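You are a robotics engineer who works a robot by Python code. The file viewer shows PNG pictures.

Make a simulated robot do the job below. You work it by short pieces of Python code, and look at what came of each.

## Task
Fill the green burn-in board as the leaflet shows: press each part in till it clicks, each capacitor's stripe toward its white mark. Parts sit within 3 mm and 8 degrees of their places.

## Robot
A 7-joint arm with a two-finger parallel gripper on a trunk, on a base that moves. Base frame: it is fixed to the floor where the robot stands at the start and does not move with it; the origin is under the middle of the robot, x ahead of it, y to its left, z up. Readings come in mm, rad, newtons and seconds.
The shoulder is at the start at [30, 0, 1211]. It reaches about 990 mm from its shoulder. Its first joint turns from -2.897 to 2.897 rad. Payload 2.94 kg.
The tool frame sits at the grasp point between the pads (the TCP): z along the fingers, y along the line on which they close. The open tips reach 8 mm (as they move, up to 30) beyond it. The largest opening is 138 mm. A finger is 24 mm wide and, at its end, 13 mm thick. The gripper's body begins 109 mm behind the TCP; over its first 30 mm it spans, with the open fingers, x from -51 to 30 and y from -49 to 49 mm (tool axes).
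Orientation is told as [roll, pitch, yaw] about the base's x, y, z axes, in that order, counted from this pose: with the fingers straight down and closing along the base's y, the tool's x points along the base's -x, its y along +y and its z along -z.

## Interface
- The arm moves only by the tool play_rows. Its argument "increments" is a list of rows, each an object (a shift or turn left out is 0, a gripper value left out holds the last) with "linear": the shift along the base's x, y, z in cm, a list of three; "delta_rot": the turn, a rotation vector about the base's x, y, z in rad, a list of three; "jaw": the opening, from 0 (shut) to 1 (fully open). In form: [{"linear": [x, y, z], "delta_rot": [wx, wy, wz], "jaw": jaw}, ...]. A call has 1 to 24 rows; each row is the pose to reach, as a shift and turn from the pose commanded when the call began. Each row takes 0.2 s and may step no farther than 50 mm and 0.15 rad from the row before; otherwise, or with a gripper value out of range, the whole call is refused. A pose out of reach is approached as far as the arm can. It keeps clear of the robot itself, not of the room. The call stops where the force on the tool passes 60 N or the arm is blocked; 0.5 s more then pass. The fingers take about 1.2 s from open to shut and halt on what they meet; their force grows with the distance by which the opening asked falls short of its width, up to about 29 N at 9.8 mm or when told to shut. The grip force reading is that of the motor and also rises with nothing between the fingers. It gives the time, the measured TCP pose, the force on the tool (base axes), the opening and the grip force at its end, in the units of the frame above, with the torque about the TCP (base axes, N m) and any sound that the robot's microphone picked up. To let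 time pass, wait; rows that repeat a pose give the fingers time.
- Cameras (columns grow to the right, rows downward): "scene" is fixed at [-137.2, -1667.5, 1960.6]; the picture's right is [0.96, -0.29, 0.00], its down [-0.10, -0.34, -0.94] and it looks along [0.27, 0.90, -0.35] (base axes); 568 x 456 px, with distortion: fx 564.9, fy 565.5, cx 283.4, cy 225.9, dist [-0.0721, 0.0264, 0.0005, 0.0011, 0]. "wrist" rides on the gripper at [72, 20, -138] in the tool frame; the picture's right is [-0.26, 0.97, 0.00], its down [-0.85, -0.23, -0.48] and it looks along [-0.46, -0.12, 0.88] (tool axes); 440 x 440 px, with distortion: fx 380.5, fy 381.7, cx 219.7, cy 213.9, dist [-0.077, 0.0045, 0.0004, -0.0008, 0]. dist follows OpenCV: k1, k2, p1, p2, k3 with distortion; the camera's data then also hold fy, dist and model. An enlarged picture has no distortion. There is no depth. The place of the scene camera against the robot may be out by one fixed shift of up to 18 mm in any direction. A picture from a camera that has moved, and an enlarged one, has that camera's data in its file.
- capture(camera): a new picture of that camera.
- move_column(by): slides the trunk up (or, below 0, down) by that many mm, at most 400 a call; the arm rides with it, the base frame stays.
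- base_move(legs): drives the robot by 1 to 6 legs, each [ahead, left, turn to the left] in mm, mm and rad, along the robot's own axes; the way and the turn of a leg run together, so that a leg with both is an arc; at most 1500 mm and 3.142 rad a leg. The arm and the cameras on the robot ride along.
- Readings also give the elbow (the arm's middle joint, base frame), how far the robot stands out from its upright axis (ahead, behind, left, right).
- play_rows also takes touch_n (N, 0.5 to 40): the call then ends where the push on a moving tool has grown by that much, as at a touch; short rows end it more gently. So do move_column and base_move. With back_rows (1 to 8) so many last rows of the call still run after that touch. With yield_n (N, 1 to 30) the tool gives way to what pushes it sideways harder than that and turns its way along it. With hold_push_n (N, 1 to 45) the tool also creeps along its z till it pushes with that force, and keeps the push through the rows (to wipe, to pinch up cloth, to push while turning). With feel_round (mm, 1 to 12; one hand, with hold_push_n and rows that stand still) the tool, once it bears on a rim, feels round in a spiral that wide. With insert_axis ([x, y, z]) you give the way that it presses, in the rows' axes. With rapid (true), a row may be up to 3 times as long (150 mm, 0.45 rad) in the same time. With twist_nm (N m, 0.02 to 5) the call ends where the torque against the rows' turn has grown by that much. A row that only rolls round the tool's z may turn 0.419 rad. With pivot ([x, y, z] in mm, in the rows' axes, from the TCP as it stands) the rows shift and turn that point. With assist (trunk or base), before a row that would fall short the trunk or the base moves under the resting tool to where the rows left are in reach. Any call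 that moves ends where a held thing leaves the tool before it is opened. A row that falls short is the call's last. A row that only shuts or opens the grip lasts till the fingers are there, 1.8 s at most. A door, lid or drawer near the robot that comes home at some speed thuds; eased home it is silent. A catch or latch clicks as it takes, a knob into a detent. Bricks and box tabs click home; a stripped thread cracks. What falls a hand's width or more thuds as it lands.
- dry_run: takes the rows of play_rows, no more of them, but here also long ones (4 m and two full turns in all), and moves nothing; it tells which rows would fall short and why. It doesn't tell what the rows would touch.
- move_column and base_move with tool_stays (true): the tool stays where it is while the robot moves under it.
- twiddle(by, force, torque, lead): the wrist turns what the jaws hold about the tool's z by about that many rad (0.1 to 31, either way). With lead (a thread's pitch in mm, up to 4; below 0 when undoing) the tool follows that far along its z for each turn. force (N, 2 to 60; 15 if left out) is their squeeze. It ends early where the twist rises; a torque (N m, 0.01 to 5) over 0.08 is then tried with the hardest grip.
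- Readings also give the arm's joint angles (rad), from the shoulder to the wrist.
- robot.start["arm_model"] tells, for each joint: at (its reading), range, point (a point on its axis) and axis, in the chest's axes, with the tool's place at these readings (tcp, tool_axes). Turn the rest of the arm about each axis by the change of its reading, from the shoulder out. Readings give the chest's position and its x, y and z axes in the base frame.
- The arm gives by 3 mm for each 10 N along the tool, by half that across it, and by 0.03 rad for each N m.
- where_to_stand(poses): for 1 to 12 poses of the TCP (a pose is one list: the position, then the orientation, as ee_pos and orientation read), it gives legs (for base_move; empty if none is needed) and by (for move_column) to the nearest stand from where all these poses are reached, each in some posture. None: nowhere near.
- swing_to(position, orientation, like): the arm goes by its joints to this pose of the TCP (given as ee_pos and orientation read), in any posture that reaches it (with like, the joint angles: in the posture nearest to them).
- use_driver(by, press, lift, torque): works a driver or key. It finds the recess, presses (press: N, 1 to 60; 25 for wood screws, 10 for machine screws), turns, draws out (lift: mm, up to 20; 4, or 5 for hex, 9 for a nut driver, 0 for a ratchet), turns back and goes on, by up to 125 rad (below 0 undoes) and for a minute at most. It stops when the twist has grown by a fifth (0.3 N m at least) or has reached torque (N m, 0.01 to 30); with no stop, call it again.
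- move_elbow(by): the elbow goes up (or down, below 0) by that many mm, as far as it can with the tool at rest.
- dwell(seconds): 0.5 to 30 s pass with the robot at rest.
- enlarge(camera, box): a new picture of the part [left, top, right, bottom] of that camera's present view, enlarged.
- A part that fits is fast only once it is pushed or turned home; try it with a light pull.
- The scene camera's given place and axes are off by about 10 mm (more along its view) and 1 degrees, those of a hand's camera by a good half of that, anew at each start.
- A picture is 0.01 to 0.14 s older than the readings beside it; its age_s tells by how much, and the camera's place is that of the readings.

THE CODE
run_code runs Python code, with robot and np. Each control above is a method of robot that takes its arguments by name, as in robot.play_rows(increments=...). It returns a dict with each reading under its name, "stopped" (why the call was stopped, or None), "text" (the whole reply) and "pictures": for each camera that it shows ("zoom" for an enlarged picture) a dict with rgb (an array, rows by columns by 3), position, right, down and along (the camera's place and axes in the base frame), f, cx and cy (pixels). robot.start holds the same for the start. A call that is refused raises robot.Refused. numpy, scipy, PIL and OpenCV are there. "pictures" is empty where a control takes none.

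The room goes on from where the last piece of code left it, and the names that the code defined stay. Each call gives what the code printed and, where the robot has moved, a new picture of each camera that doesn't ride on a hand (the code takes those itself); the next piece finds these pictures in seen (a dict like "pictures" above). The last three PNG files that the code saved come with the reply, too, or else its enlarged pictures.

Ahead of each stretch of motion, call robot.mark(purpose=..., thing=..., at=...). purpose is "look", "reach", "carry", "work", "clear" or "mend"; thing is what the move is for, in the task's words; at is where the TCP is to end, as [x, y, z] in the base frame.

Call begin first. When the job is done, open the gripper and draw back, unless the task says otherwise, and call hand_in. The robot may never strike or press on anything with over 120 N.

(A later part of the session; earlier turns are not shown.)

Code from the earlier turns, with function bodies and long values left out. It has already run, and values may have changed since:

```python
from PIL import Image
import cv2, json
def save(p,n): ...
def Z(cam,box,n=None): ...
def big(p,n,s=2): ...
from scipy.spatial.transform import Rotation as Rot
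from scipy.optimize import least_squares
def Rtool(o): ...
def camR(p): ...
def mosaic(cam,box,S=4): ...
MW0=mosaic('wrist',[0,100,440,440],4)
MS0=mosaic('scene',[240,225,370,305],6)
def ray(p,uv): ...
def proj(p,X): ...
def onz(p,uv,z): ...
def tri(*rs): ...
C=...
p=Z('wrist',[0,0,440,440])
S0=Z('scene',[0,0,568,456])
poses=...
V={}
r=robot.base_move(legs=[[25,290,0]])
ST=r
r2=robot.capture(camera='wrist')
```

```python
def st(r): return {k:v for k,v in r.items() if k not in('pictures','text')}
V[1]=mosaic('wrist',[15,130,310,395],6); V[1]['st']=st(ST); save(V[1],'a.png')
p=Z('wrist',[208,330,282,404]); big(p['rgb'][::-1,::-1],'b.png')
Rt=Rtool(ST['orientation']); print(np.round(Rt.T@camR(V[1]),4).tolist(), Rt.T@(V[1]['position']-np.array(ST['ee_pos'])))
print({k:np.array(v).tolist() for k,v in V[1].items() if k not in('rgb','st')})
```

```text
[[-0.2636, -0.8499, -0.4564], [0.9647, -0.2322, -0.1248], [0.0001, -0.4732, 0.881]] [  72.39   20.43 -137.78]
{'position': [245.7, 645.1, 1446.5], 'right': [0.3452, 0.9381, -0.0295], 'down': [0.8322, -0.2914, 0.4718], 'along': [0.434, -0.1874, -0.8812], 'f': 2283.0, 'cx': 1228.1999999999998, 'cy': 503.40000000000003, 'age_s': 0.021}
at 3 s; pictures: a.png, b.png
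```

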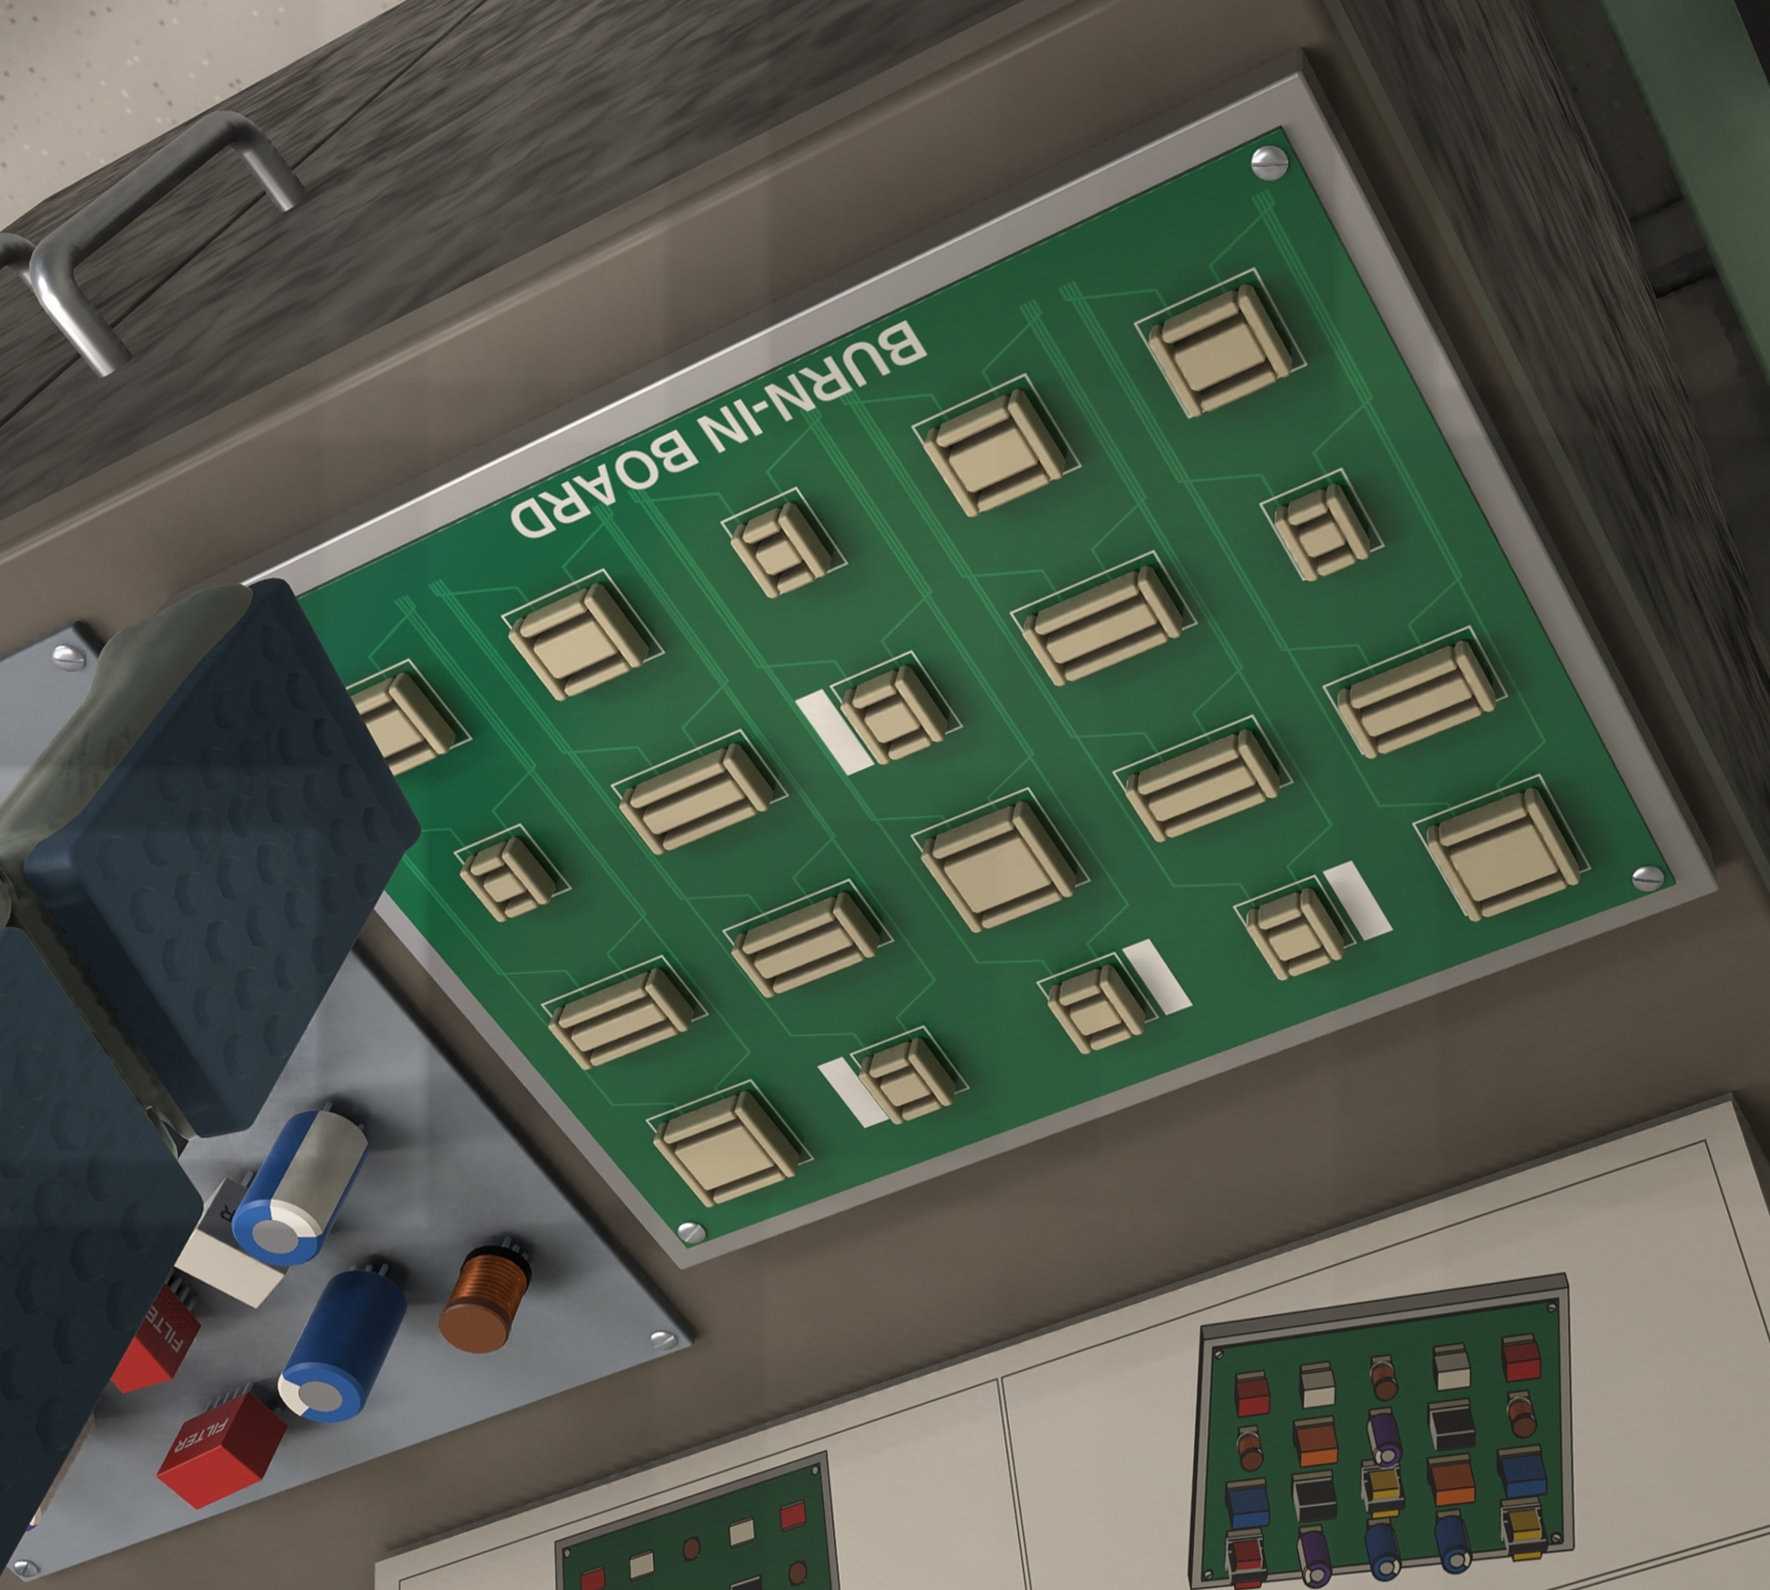

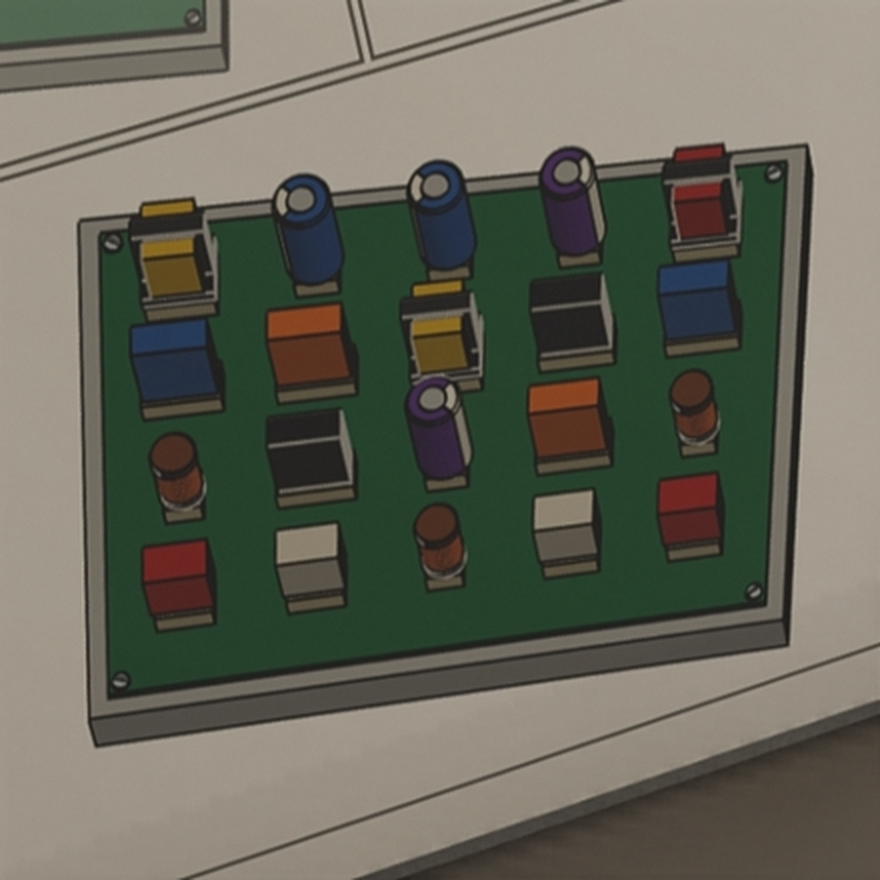

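```python
from scipy.ndimage import map_coordinates, gaussian_filter1d
TY=[['F','F','K','F','F'],['K','R','C','R','K'],['R','R','T','R','R'],['T','C','C','C','T']]
obs={(0,0):[(1255,269),(1135,322),(1306,366)],(0,1):[(1026,375),(913,425),(1081,466)],(0,2):[(797,489),(722,522),(847,565)],(0,3):[(604,570),(502,616),(664,653)],
(1,0):[(1342,469),(1260,503),(1384,546)],(1,1):[(1154,551),(1011,613),(1197,623)],(1,2):[(912,652),(832,686),(962,727)],(1,3):[(741,731),(612,786),(788,796)],(1,4):[(521,825),(455,853),(570,889)],
(2,0):[(1471,627),(1324,687),(1507,697)],(2,1):[(1253,716),(1114,772),(1292,782)],(2,2):[(1029,789),(912,838),(1089,882)],(2,3):[(849,880),(723,932),(892,940)],(2,4):[(662,956),(542,1006),(707,1014)],
(3,0):[(1539,776),(1413,825),(1588,871)],(3,1):[(1315,876),(1234,908),(1355,944)],(3,2):[(1115,953),(1038,983),(1158,1018)],(3,3):[(924,1027),(851,1056),(969,1088)],(3,4):[(752,1080),(647,1121),(813,1159)]}
def Rz(a): return Rot.from_rotvec([0,0,a]).as_matrix()
def RV(v): return Rot.from_rotvec(v).as_matrix()
def ortho(R): return Rot.from_matrix(R).as_matrix()
def withpose(p,R,t):
    q=dict(p); q.update(position=np.array(t,float),right=R[:,0],down=R[:,1],along=R[:,2]); return q
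def nudge(p,d): return withpose(p,RV(d[3:6])@ortho(camR(p)),p['position']+d[:3])
TS='FKRCT'
def f(x):
    res=[]
    for (r,c),o in obs.items():
        i=TS.index(TY[r][c]); a,b=x[7+2*i],x[8+2*i]
        P=np.array([[-a,b,0],[-a,-b,0],[a,b,0]])+[(r-1.5)*x[5],(2-c)*x[6],0]
        X=P@(RV([x[3],x[4],0])@Rz(x[2])).T+[x[0],x[1],1020]
        res.append((proj(V[1],X)-o).ravel())
    return np.concatenate(res)
s=least_squares(f,[510,475,0.12,0,0,47,53]+[10,12]*5); print(np.round(s.x,4).tolist(),np.std(s.fun),np.abs(s.fun).max())
xb=s.x
for a,b in [((1283,807),(691,1232)),((1209,893),(664,1339)),((925,369),(68,657)),((1021,802),(275,1237)),((1014,924),(321,1396)),((1119,875),(474,1328)),((1383,293),(604,570)),((1367,691),(752,1080))]:
    print(tri(ray(MW0,a),ray(V[1],b)))
Image.fromarray(V[1]['rgb'][250:700,980:1430]).resize((1125,1125),Image.BICUBIC).save('a.png')
save(V[0],'b.png')
```

```text
[502.9135, 469.4348, 0.1213, 0.0076, 0.0014, 46.83, 52.9062, 11.8921, 13.5285, 10.2901, 9.4623, 9.9618, 17.6445, 10.9206, 10.5014, 14.449, 15.5371] 0.6526697722961788 2.0326569562812438
(array([ 605.66,  354.03, 1027.17]), [np.float64(1.2665663766460156), np.float64(1.2665663766459996)])
(array([ 652.93,  317.95, 1011.36]), [np.float64(1.3508089783542248), np.float64(1.3508089783540154)])
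(array([ 410.53,  288.01, 1011.03]), [np.float64(0.6356380109610718), np.float64(0.6356380109610205)])
(array([ 555.7 ,  271.78, 1049.22]), [np.float64(1.0623742845254232), np.float64(1.062374284525415)])
(array([ 608.88,  252.44, 1048.42]), [np.float64(1.1959877886130295), np.float64(1.1959877886130466)])
(array([ 609.99,  291.97, 1036.41]), [np.float64(0.9696178655575225), np.float64(0.9696178655573553)])
(array([ 423.36,  425.03, 1028.91]), [np.float64(0.7736155901125222), np.float64(0.7736155901125925)])
(array([ 563.79,  391.92, 1028.41]), [np.float64(1.289476103946119), np.float64(1.2894761039461051)])
at 3 s; pictures: a.png
```

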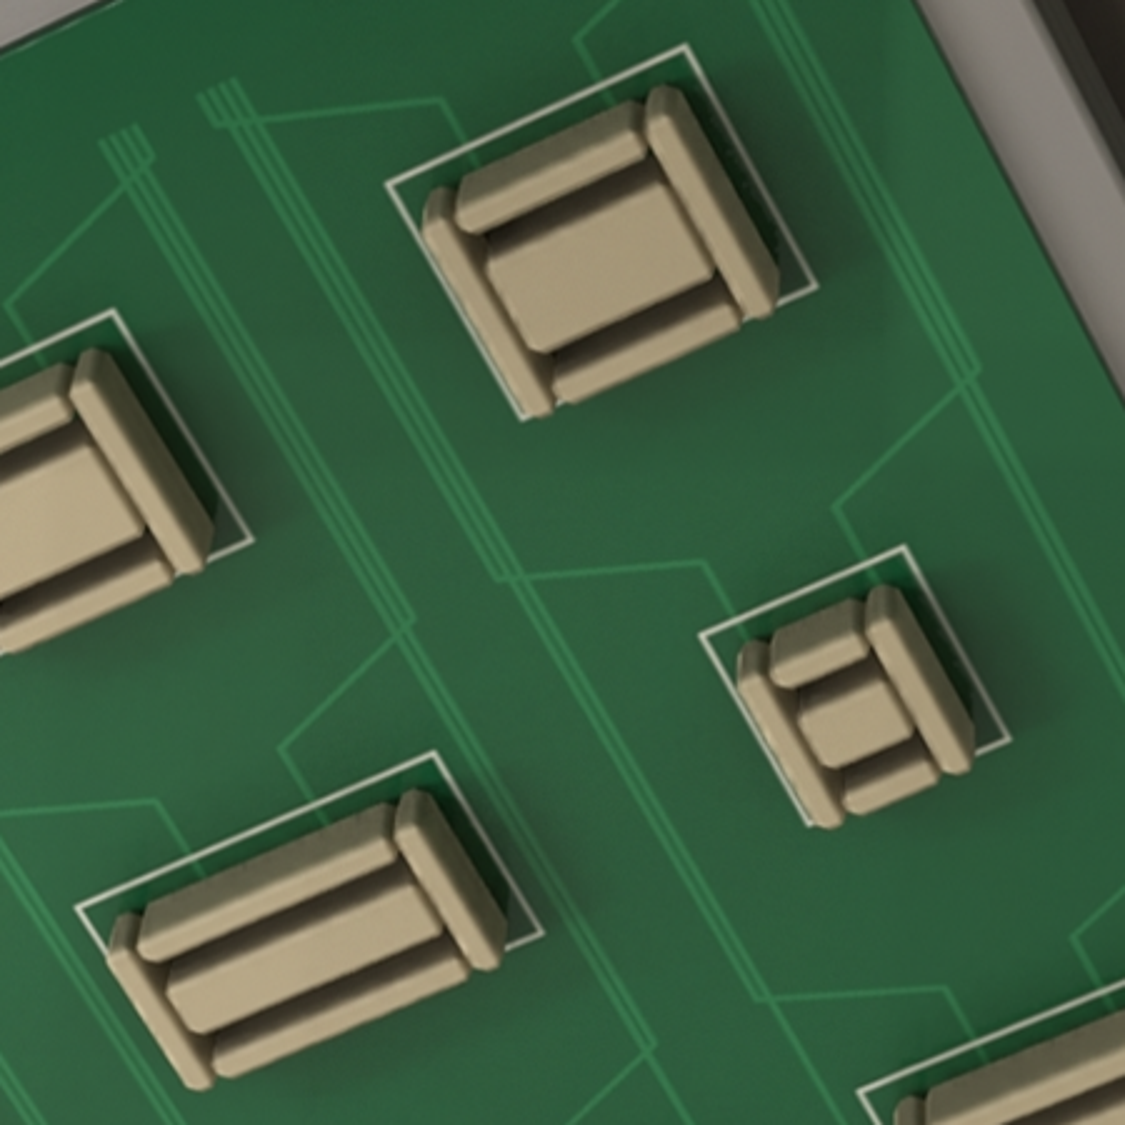

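```python
PV,PU=46.,52.
OUT={t:np.array(xb[7+2*i:9+2*i])*0.9826 for i,t in enumerate(TS)}
def sock(r,c): return np.array([(r-1.5)*PV,(2-c)*PU,0.])
def samp(img,P):
    return np.stack([map_coordinates(img[...,k],[P[...,1],P[...,0]],order=1,output=np.float32,mode='nearest') for k in range(3)],-1)
def inimg(p,u,m=6): return (u[...,0]>m)&(u[...,1]>m)&(u[...,0]<p['rgb'].shape[1]-m)&(u[...,1]<p['rgb'].shape[0]-m)
def outline_pts(OUT,n=9):
    P=[];D=[];I=[]
    for r in range(4):
        for c in range(5):
            a,b=OUT[TY[r][c]]; o=sock(r,c)
            for s_ in(-1,1):
                for t in np.linspace(-.88,.88,n):
                    P+= [o+[s_*a,t*b,0],o+[t*a,s_*b,0]]; D+=[[0,1,0],[1,0,0]]; I+=[(r,c)]*2
    return np.array(P),np.array(D,float),I
def ridge_match(p,P,D,rng=1.2):
    N=np.cross(D,[0,0,1]); ss=np.arange(-rng-0.8,rng+0.8001,0.05)
    U=proj(p,P[:,None]+ss[None,:,None]*N[:,None]); S=samp(p['rgb'],U)
    ok=inimg(p,U).all(1)&(((P-p['position'])@p['along'])>50)
    Rr=gaussian_filter1d(S[...,0],2,axis=1); k=14
    sc=Rr[:,k:-k]-np.maximum(Rr[:,:-2*k],Rr[:,2*k:])
    g=(S[...,1]>1.25*S[...,0]); sc=sc*(g[:,:-2*k]&g[:,2*k:])
    j=sc.argmax(1); ii=np.arange(len(P)); ok&=sc[ii,j]>35
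    off=np.zeros(len(P))
    for i in np.where(ok)[0]:
        w=Rr[i,j[i]:j[i]+2*k+1]; w=(w-(0.6*max(w[0],w[-1])+0.4*w.max())).clip(0); off[i]=(w*ss[j[i]:j[i]+2*k+1]).sum()/w.sum()
    Q=P+off[:,None]*N; u=proj(p,Q); t=proj(p,Q+D*.1)-u; n=np.stack([-t[:,1],t[:,0]],1); n/=np.linalg.norm(n,axis=1)[:,None]
    return ok,u,n
def pnp(p,X,U):
    s=least_squares(lambda d:(proj(nudge(p,d),np.array(X))-np.array(U)).ravel(),np.zeros(6),x_scale=[1,1,1,.003,.003,.003]); return nudge(p,s.x),s.fun
def regboard(p,rngs=(1.5,0.8,0.5),verbose=True):
    P,D,I=outline_pts(OUT)
    for rng in rngs:
        ok,u,n=ridge_match(p,P,D,rng)
        s=least_squares(lambda d:((proj(nudge(p,d),P[ok])-u[ok])*n[ok]).sum(1),np.zeros(6),loss='cauchy',f_scale=1.,x_scale=[1,1,1,.003,.003,.003]); p=nudge(p,s.x)
    if verbose: print('regboard n',ok.sum(),'rms',np.std(s.fun).round(2))
    return p
RB=RV([xb[3],xb[4],0])@Rz(xb[2]); tB=V[1]['position']+(np.array([xb[0],xb[1],1020])-V[1]['position'])*0.9826
def toB(p): return withpose(p,RB.T@ortho(camR(p)),RB.T@(p['position']-tB))
print(tB)
B={}
B[1]=regboard(toB(V[1]))
def corner(r,c,sx,sy): return sock(r,c)+[sx*OUT[TY[r][c]][0],sy*OUT[TY[r][c]][1],0]
q,e=pnp(toB(MW0),[corner(0,3,-1,1),corner(3,4,-1,1),corner(0,4,-1,-1),corner(0,4,-1,1),corner(3,4,-1,-1),corner(3,2,-1,1),corner(3,2,-1,-1),corner(0,2,-1,-1),corner(2,2,-1,-1)],[(1383,293),(1367,691),(1128,399),(1213,364),(1275,725),(1666,589),(1601,613),(1480,255),(1543,511)]); print(e)
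B[0]=regboard(withpose(V[0],camR(q),q['position']))
# joint refinement of outline sizes and pitch
P,D,I=outline_pts(OUT); M=[ridge_match(B[k],P,D,0.6) for k in(0,1)]
def f(x):
    global PV
    PV=x[22]; P,_,_=outline_pts({t:x[12+2*i:14+2*i] for i,t in enumerate(TS)}); PV=46.
    return np.concatenate([((proj(nudge(B[k],x[6*k:6*k+6]),P[ok])-u[ok])*n[ok]).sum(1) for k,(ok,u,n) in enumerate(M)])
s=least_squares(f,np.r_[np.zeros(12),np.concatenate([OUT[t] for t in TS]),46],loss='cauchy'); print(np.round(s.x[12:],3).tolist(),np.std(s.fun))
OUT={t:s.x[12+2*i:14+2*i] for i,t in enumerate(TS)}
for k in(0,1):
    B[k]=regboard(B[k]); print(RB@B[k]['position']+tB,V[k]['position'],Rot.from_matrix(RB@camR(B[k])@camR(V[k]).T).as_rotvec()*1000)
big(V[0]['rgb'][650:1550,200:1350],'a.png',1.5)
```

```text
[ 498.44  472.49 1027.42]
regboard n 415 rms 0.29
[-2.2   0.3  -3.26  1.38  1.41  1.13 -0.82  0.96  1.93 -1.14 -0.49  3.08  0.01  2.38  1.92  0.65  1.41 -8.69]
regboard n 298 rms 0.35
[11.564, 13.344, 10.049, 9.313, 9.882, 17.33, 10.773, 10.323, 14.317, 15.293, 45.943] 0.19180815272801358
regboard n 298 rms 0.24
[ 220.16  356.84 1444.35] [ 219.2  356.6 1446.9] [ 1.43  1.91 -0.72]
regboard n 414 rms 0.17
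[ 245.58  645.85 1445.83] [ 245.7  645.1 1446.5] [-1.22 -1.36 -0.92]
at 3 s; pictures: a.png
```

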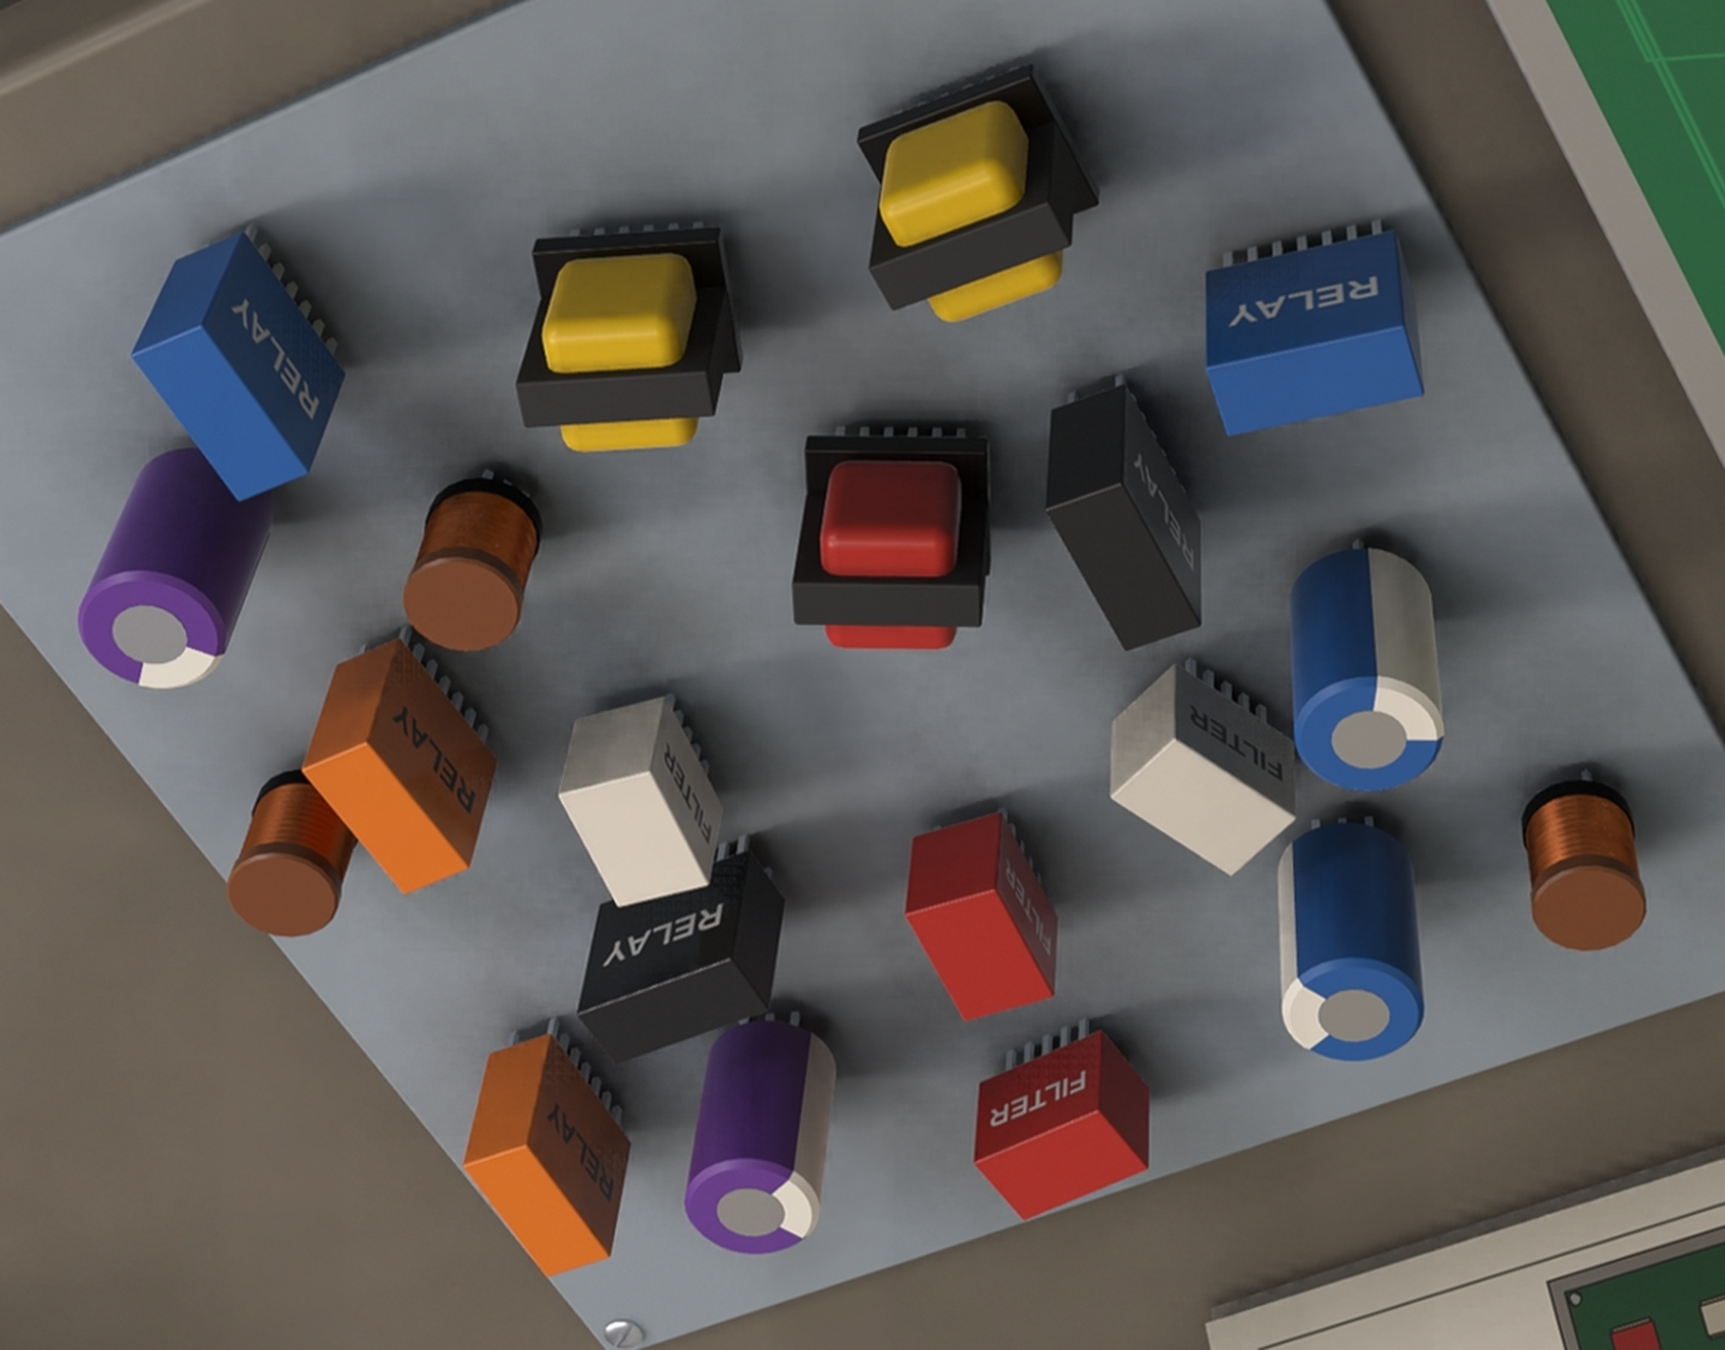

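```python
cv0=lambda u:(np.array(u,float)+.5)/1.5-.5+[200,650]
MB0=withpose(MW0,camR(B[0]),B[0]['position'])
for n,a,b in [('Cb1',(1368,739),(275,1237)),('Cb2',(1353,1015),(321,1396)),('K3',(1588,909),(474,1328)),('Fr2',(975,1161),(157,1473)),('Fr2',(1026,1220),(197,1509)),('Fr2',(1149,1168),(262,1481)),('Fw2',(1231,875),(257,1308)),('Fr2 bottom',(1100,1030),(247,1391))]:
    print(n,tri(ray(B[0],cv0(a)),ray(B[1],b)))
for a,b in [((1283,807),(691,1232)),((1209,893),(664,1339)),((925,369),(68,657)),((1337,745),(724,1155)),((1647,636),(1094,1014)),((1351,351),(574,648))]:
    print(tri(ray(MB0,a),ray(B[1],b)))
cs=lambda u:(np.array(u,float)+.5)/2-.5
X=[onz(MB0,C[k][0],-15.3) for k in('m_fl','m_fr','m_br','m_bl')]+[onz(MB0,C[k][0],.5) for k in('b_fr','b_br')]+[onz(B[1],(1270,162),.5),onz(B[1],(1648,878),.5)]
print(np.array(X))
SB,e=pnp(toB(MS0),X,[cs(C[k][1]) for k in('m_fl','m_fr','m_br','m_bl','b_fr','b_br')]+[cs((161,181)),cs((629,110))]); print(e,RB@SB['position']+tB)
big(MS0['rgb'][180:400,275:650],'a.png',4.5)
```

```text
Cb1 (array([  30.89, -204.49,   24.09]), [np.float64(0.12588873587604404), np.float64(0.12588873587598956)])
Cb2 (array([  81.03, -229.88,   23.69]), [np.float64(0.048287326446852075), np.float64(0.048287326446828316)])
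K3 (array([  87.7 , -191.76,   10.95]), [np.float64(0.06900950681431875), np.float64(0.06900950681420955)])
Fr2 (array([  98.08, -306.5 ,    9.27]), [np.float64(0.18340224691682208), np.float64(0.18340224691679727)])
Fr2 (array([ 113.4 , -304.69,   10.19]), [np.float64(0.0590947989175842), np.float64(0.0590947989175765)])
Fr2 (array([ 111.48, -280.53,   10.16]), [np.float64(0.2556250750339204), np.float64(0.25562507503391624)])
Fw2 (array([  58.88, -240.24,    9.49]), [np.float64(0.042104973295571405), np.float64(0.04210497329553009)])
Fr2 bottom (array([  95.58, -282.23,   -7.58]), [np.float64(0.009722186144051148), np.float64(0.00972218614394476)])
(array([  90.87, -129.92,    0.84]), [np.float64(0.06775870496129319), np.float64(0.06775870496125762)])
(array([ 133.03, -171.31,  -14.37]), [np.float64(0.005945451440231489), np.float64(0.005945451440265366)])
(array([-110.4 , -171.22,  -14.05]), [np.float64(0.03457267251494262), np.float64(0.034572672514949755)])
(array([  68.32, -103.67,    5.99]), [np.float64(0.093049914817639), np.float64(0.09304991481763954)])
(array([68.5 , -0.11,  5.49]), [np.float64(0.0458335404373222), np.float64(0.045833540437337394)])
(array([-69.08, -52.23,   5.7 ]), [np.float64(0.025520757490858813), np.float64(0.025520757490857814)])
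[[-109.91 -171.48  -15.3 ]
 [-109.99 -400.51  -15.3 ]
 [ 134.18 -400.46  -15.3 ]
 [ 133.94 -171.51  -15.3 ]
 [ -99.06 -130.1     0.5 ]
 [  91.27 -129.98    0.5 ]
 [ -98.97  130.18    0.5 ]
 [  91.14  130.13    0.5 ]]
[ 0.32  0.67  0.31  0.09 -0.19  0.35  0.77  0.44 -0.72 -1.06 -0.85 -1.13  0.41  0.38 -0.06  0.26] [ -139.89 -1700.29  1959.04]
at 3 s; pictures: a.png
```

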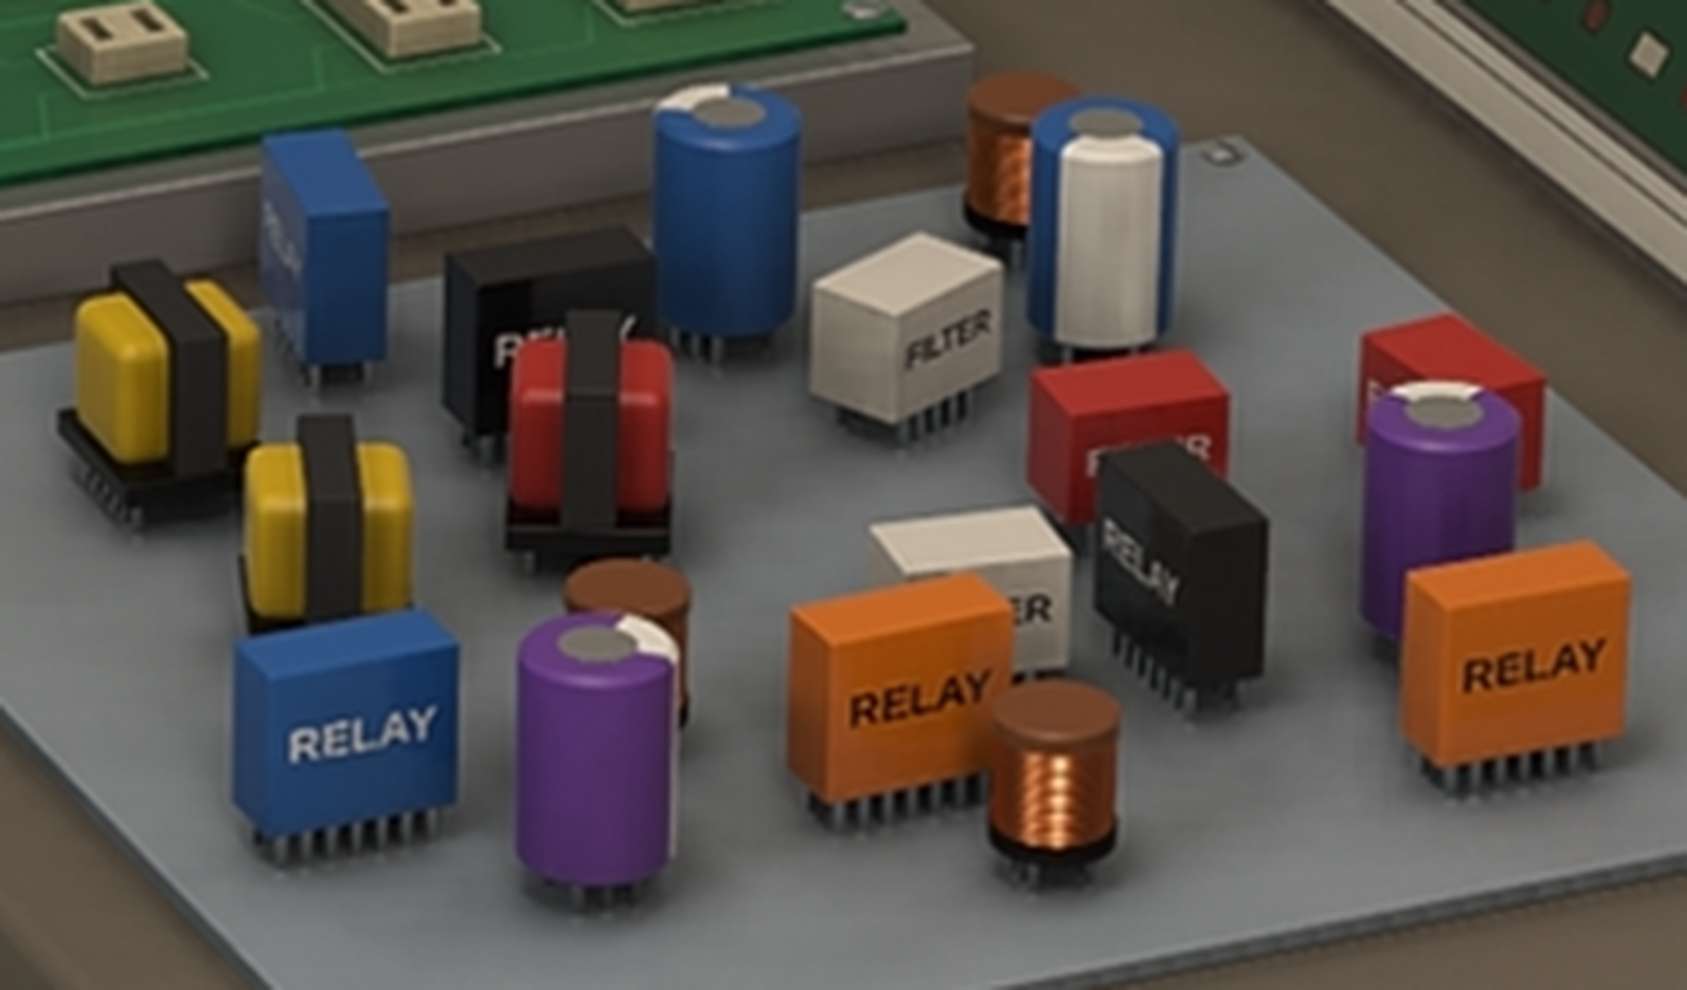

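```python
X=[onz(MB0,C[k][0],-14.2) for k in('m_fl','m_fr','m_br','m_bl')]+[onz(MB0,C[k][0],.8) for k in('b_fr','b_br')]+[onz(B[1],(1270,162),.8),onz(B[1],(1648,878),.8)]
SB,e=pnp(toB(MS0),X,[cs(C[k][1]) for k in('m_fl','m_fr','m_br','m_bl','b_fr','b_br')]+[cs((161,181)),cs((629,110))]); print(np.array(X),e)
cs2=lambda u:(np.array(u,float)+.5)/4.5-.5+[275,180]
for n,a,b in [('Rb1',(133,354),(268,676)),('Rb1',(240,501),(459,642)),('Ro2',(549,1276),(1631,576)),('Rb2',(1207,369),(305,213)),('Tr',(793,581),(566,394)),('Ty2',(869,269),(176,336)),('Fw1',(559,794),(902,570)),('Cp1',(149,634),(597,645)),('K2',(282,895),(1057,708))]:
    print(n,tri(ray(B[0],cv0(a)),ray(SB,cs2(b))))
TOP={'Rb1':[(133,354),(201,327),(309,474),(240,501)],'Rb2':[(1207,369),(1404,329),(1424,395),(1229,435)],'Rk1':[(1047,510),(1122,484),(1201,625),(1127,650)],'Rk2':[(579,1015),(731,959),(769,1008),(617,1063)],
'Ro1':[(303,768),(367,743),(469,867),(405,893)],'Ro2':[(464,1165),(526,1146),(610,1256),(549,1276)],'Fw1':[(559,794),(651,773),(709,886),(618,907)],'Fw2':[(1111,793),(1176,738),(1295,818),(1231,875)],
'Fr1':[(906,913),(996,888),(1055,996),(966,1021)],'Fr2':[(975,1161),(1098,1109),(1149,1168),(1026,1220)],'Ty1':[(516,383),(710,371),(715,415),(523,426)],'Ty2':[(869,269),(1050,202),(1072,243),(892,309)],'Tr':[(793,581),(980,583),(981,627),(795,623)],
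'Cp1':[(149,634),(139,684),(221,655)],'Cp2':[(750,1212),(794,1172),(810,1238)],'Cb1':[(1368,739),(1377,678),(1443,740)],'Cb2':[(1353,1015),(1298,979),(1310,1049)],'K1':[(461,605),(404,600),(519,610)],'K2':[(282,895),(228,890),(336,900)],'K3':[(1588,909),(1531,909),(1645,909)]}
HT={'F':9.9,'K':10.9,'R':17.0,'T':19.0,'C':23.9}
PARTS={}
for k,v in TOP.items():
    P=np.array([onz(B[0],cv0(u),HT[k[0]]) for u in v])
    if k[0] in 'FRT':
        a=(P[1]-P[0]+P[2]-P[3])/2; b=(P[2]-P[1]+P[3]-P[0])/2
        if np.linalg.norm(a)<np.linalg.norm(b): a,b=b,a
        PARTS[k]=np.r_[P.mean(0)[:2],np.arctan2(a[1],a[0])]; print(k,PARTS[k][:2],np.degrees(PARTS[k][2]).round(1),np.linalg.norm(a).round(1),np.linalg.norm(b).round(1))
    elif k[0]=='C':
        a=sum((q-P[0])/np.linalg.norm(q-P[0]) for q in P[1:]); PARTS[k]=np.r_[P[0,:2],np.arctan2(a[1],a[0])]; print(k,PARTS[k][:2],np.degrees(PARTS[k][2]).round(1),np.linalg.norm(P[1:]-P[0],axis=1))
    else: PARTS[k]=np.r_[P[0,:2],0]; print(k,PARTS[k],np.linalg.norm(P[1]-P[2]))
```

```text
[[-110.37 -171.25  -14.2 ]
 [-110.45 -399.69  -14.2 ]
 [ 133.1  -399.64  -14.2 ]
 [ 132.86 -171.27  -14.2 ]
 [ -99.2  -130.06    0.8 ]
 [  91.   -129.94    0.8 ]
 [ -99.06  130.24    0.8 ]
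 [  90.91  130.18    0.8 ]] [ 0.08  0.29  0.31  0.   -0.29  0.3   0.47  0.11 -0.46 -0.49 -0.23 -0.61  0.14  0.26 -0.01  0.13]
Rb1 (array([-103.66, -337.4 ,   16.32]), [np.float64(0.04969966606511067), np.float64(0.04969966606508136)])
Rb1 (array([ -74.85, -337.95,   16.38]), [np.float64(0.027742761219778287), np.float64(0.027742761219878533)])
Ro2 (array([  86.04, -381.42,   16.05]), [np.float64(0.1349101481071666), np.float64(0.13491014810711205)])
Rb2 (array([ -35.18, -199.17,   16.75]), [np.float64(0.16338672998126882), np.float64(0.16338672998128587)])
Tr (array([ -26.89, -271.11,   16.75]), [np.float64(0.10683530881585966), np.float64(0.1068353088159452)])
Ty2 (array([ -71.58, -234.  ,   18.08]), [np.float64(0.0809340201269272), np.float64(0.08093402012692745)])
Fw1 (array([  -1.25, -328.39,    9.63]), [np.float64(0.04321362398656426), np.float64(0.04321362398650212)])
Cp1 (array([ -63.94, -359.3 ,   23.52]), [np.float64(0.06544911325634512), np.float64(0.0654491132564863)])
K2 (array([  -2.8 , -379.  ,   11.15]), [np.float64(0.1707270763377818), np.float64(0.17072707633782203)])
Rb1 [ -89.39 -331.4 ] -0.7 28.7 11.8
Rb2 [ -26.43 -186.22] 78.5 28.5 11.8
Rk1 [  -8.31 -225.51] -2.0 28.3 12.0
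Rk2 [  40.85 -330.71] 90.4 28.4 11.8
Ro1 [ -13.61 -350.93] 1.6 28.5 11.9
Ro2 [  70.79 -374.33] -1.3 28.5 11.8
Fw1 [  12.04 -322.34] -8.2 24.7 15.6
Fw2 [  43.84 -237.81] 22.9 24.8 15.3
Fr1 [  56.91 -283.84] -4.9 24.9 15.6
Fr2 [ 104.61 -293.45] 95.4 24.3 16.0
Ty1 [ -68.17 -277.01] 68.6 28.0 7.6
Ty2 [ -67.79 -219.91] 87.7 27.8 7.3
Tr [ -18.84 -259.4 ] 63.5 27.6 8.0
Cp1 [ -64.08 -359.06] 0.3 [ 9.97 10.96]
Cp2 [  79.34 -337.4 ] 73.6 [12.16 11.2 ]
Cb1 [  30.89 -204.51] 106.4 [11.67 11.09]
Cb2 [  80.77 -229.78] -112.0 [11.46  9.91]
K1 [ -40.8  -321.82    0.  ] 17.484975877202597
K2 [  -2.83 -379.1     0.  ] 17.347548896843744
K3 [  87.85 -191.8     0.  ] 17.863185391260174
at 3 s; pictures: none, as the robot has not moved
```

```python
HT.update(R=16.4,T=17.5,C=23.7,K=11.0,F=9.7)
for k,v in TOP.items():
    P=np.array([onz(B[0],cv0(u),HT[k[0]]) for u in v]); PARTS[k][:2]=(P.mean(0) if k[0] in 'FRT' else P[0])[:2]
DIM={'F':(24.7,15.6),'R':(28.5,11.9),'T':(28,24),'C':(22.5,22.5),'K':(17.6,17.6)}
def rect(c,a,L,W,n=12):
    t=np.linspace(-.5,.5,n); P=np.r_[np.c_[t*L,t*0-W/2],np.c_[t*0+L/2,t*W],np.c_[-t*L,t*0+W/2],np.c_[t*0-L/2,-t*W]]
    return P@Rz(a)[:2,:2].T+c
def shape(k,ps):
    L,W=DIM[k[0]]
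    if k[0] in 'CK':
        t=np.linspace(0,2*np.pi,48,endpoint=False); return ps[:2]+L/2*np.c_[np.cos(t),np.sin(t)]
    return rect(ps[:2],ps[2],L,W,20)
def sdrect(P,c,a,L,W):
    q=np.abs((P-c)@Rz(a)[:2,:2])-[L/2,W/2]; return np.linalg.norm(q.clip(0),axis=1)+q.max(1).clip(max=0)
def clear(c,yaw,gap,others,th=14):
    n=np.array([-np.sin(yaw),np.cos(yaw)]); out=[]
    for s_ in(1,-1):
        out.append(min([(round(float(sdrect(shape(k,ps),c+s_*n*(gap/2+th/2),yaw,24,th).min()),1),k) for k,ps in others.items()]+[(99,'')]))
    return out
groups=[['Fw1','Fw2','Fr1','Fr2'],['K1','K2','K3'],['Rk1','Rk2'],['Rb1','Rb2'],['Ro1','Ro2'],['Ty1','Ty2','Tr'],['Cp1','Cp2','Cb1','Cb2']]
left=dict(PARTS)
for g in groups:
    for k in g:
        o={a:b for a,b in left.items() if a!=k}; ps=PARTS[k]; L,W=DIM[k[0]]
        if k[0] in 'FRT': print(k,ps[:2],np.degrees(ps[2]).round(),'A',clear(ps[:2],ps[2],W+8,o),'B',clear(ps[:2],ps[2]+np.pi/2,L+8,o))
        else: print(k,ps[:2],[(a,min(clear(ps[:2],np.radians(a),L+8,o))[0]) for a in range(-90,90,15)])
    for k in g: left.pop(k)
im=np.full((1000,1040,3),200,np.uint8); px=lambda P:np.c_[(-160-P[:,1])*4,(130-P[:,0])*4].astype(np.int32)
for k,ps in PARTS.items():
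    cv2.polylines(im,[px(shape(k,ps))],True,(0,0,0),2); cv2.putText(im,k,tuple(int(i) for i in px(ps[None,:2])[0]-[20,0]),0,.7,(200,0,0),2)
    if k[0]=='F':
        n=np.array([-np.sin(ps[2]),np.cos(ps[2])])
        for s_ in(1,-1): cv2.polylines(im,[px(rect(ps[:2]+s_*n*(12+7),ps[2],24,14))],True,(0,0,255),1)
Image.fromarray(im).save('a.png')
p=Z('scene',[190,120,285,196]); big(p,'b.png')
```

```text
Fw1 [  12.19 -322.46] -8.0 A [(10.5, 'Rk2'), (-1.9, 'Ro1')] B [(13.2, 'Ro1'), (-6.9, 'Rk2')]
Fw2 [  44.   -237.89] 23.0 A [(-1.3, 'Cb1'), (9.1, 'Fr1')] B [(8.3, 'Rk1'), (-4.4, 'Cb2')]
Fr1 [  57.08 -283.94] -5.0 A [(11.3, 'Fw2'), (7.8, 'Rk2')] B [(20.1, 'Fw2'), (8.1, 'Fr2')]
Fr2 [ 104.8  -293.56] 95.0 A [(8.5, 'Fr1'), (39.3, 'Cp2')] B [(9.3, 'Cp2'), (21.1, 'Fr1')]
K1 [ -40.86 -321.76] [(-90, 7.1), (-75, 7.0), (-60, 3.6), (-45, 4.8), (-30, 5.9), (-15, 4.1), (0, 1.3), (15, -0.2), (30, 0.6), (45, -0.4), (60, 0.5), (75, 4.9)]
K2 [  -2.9  -379.02] [(-90, 9.3), (-75, 8.9), (-60, 5.1), (-45, 0.7), (-30, -4.5), (-15, -5.6), (0, -5.0), (15, -5.4), (30, -5.3), (45, -3.8), (60, -1.4), (75, 2.9)]
K3 [  87.75 -191.77] [(-90, 15.5), (-75, 11.8), (-60, 6.3), (-45, 0.4), (-30, -1.3), (-15, 0.5), (0, 0.0), (15, -1.2), (30, 2.1), (45, 8.5), (60, 13.1), (75, 17.0)]
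Rk1 [  -7.89 -225.74] -2.0 A [(3.9, 'Rb2'), (-3.9, 'Tr')] B [(6.6, 'Tr'), (0.9, 'Cb1')]
Rk2 [  41.34 -331.09] 90.0 A [(16.7, 'Ro1'), (2.9, 'Cp2')] B [(6.4, 'Ro2'), (24.9, 'Cp2')]
Rb1 [ -89.09 -331.78] -1.0 A [(17.6, 'Ty1'), (2.6, 'Cp1')] B [(35.0, 'Cp1'), (3.8, 'Cp1')]
Rb2 [ -26.04 -186.39] 79.0 A [(13.8, 'Ty2'), (24.4, 'Cb1')] B [(10.5, 'Ty2'), (42.3, 'Cb1')]
Ro1 [ -13.2  -351.34] 2.0 A [(31.0, 'Cp1'), (27.9, 'Cp1')] B [(7.5, 'Cp1'), (38.3, 'Ro2')]
Ro2 [  71.33 -374.77] -1.0 A [(2.2, 'Cp2'), (36.1, 'Cp2')] B [(24.8, 'Cp2'), (16.4, 'Cp2')]
Ty1 [ -67.34 -277.76] 69.0 A [(24.3, 'Ty2'), (9.3, 'Tr')] B [(36.2, 'Cp1'), (9.1, 'Ty2')]
Ty2 [ -66.95 -220.44] 88.0 A [(30.3, 'Ty1'), (17.4, 'Tr')] B [(8.1, 'Ty1'), (50.6, 'Tr')]
Tr [ -17.81 -260.09] 64.0 A [(10.9, 'Ty1'), (43.1, 'Ty1')] B [(12.9, 'Ty1'), (28.8, 'Cb1')]
Cp1 [ -63.96 -359.2 ] [(-90, 99), (-75, 99), (-60, 99), (-45, 99), (-30, 99), (-15, 99), (0, 99), (15, 99), (30, 99), (45, 99), (60, 99), (75, 99)]
Cp2 [  79.53 -337.53] [(-90, 85.4), (-75, 80.4), (-60, 73.3), (-45, 68.0), (-30, 65.1), (-15, 65.3), (0, 67.2), (15, 65.1), (30, 65.3), (45, 68.4), (60, 74.0), (75, 81.1)]
Cb1 [  31.05 -204.57] [(-90, 13.3), (-75, 17.0), (-60, 23.6), (-45, 29.9), (-30, 34.3), (-15, 31.7), (0, 26.7), (15, 19.5), (30, 14.3), (45, 13.3), (60, 15.4), (75, 14.2)]
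Cb2 [  80.95 -229.86] [(-90, 13.3), (-75, 17.0), (-60, 23.6), (-45, 29.9), (-30, 34.3), (-15, 31.7), (0, 26.7), (15, 19.5), (30, 14.3), (45, 13.3), (60, 15.4), (75, 14.2)]
at 3 s; pictures: a.png, b.png
```

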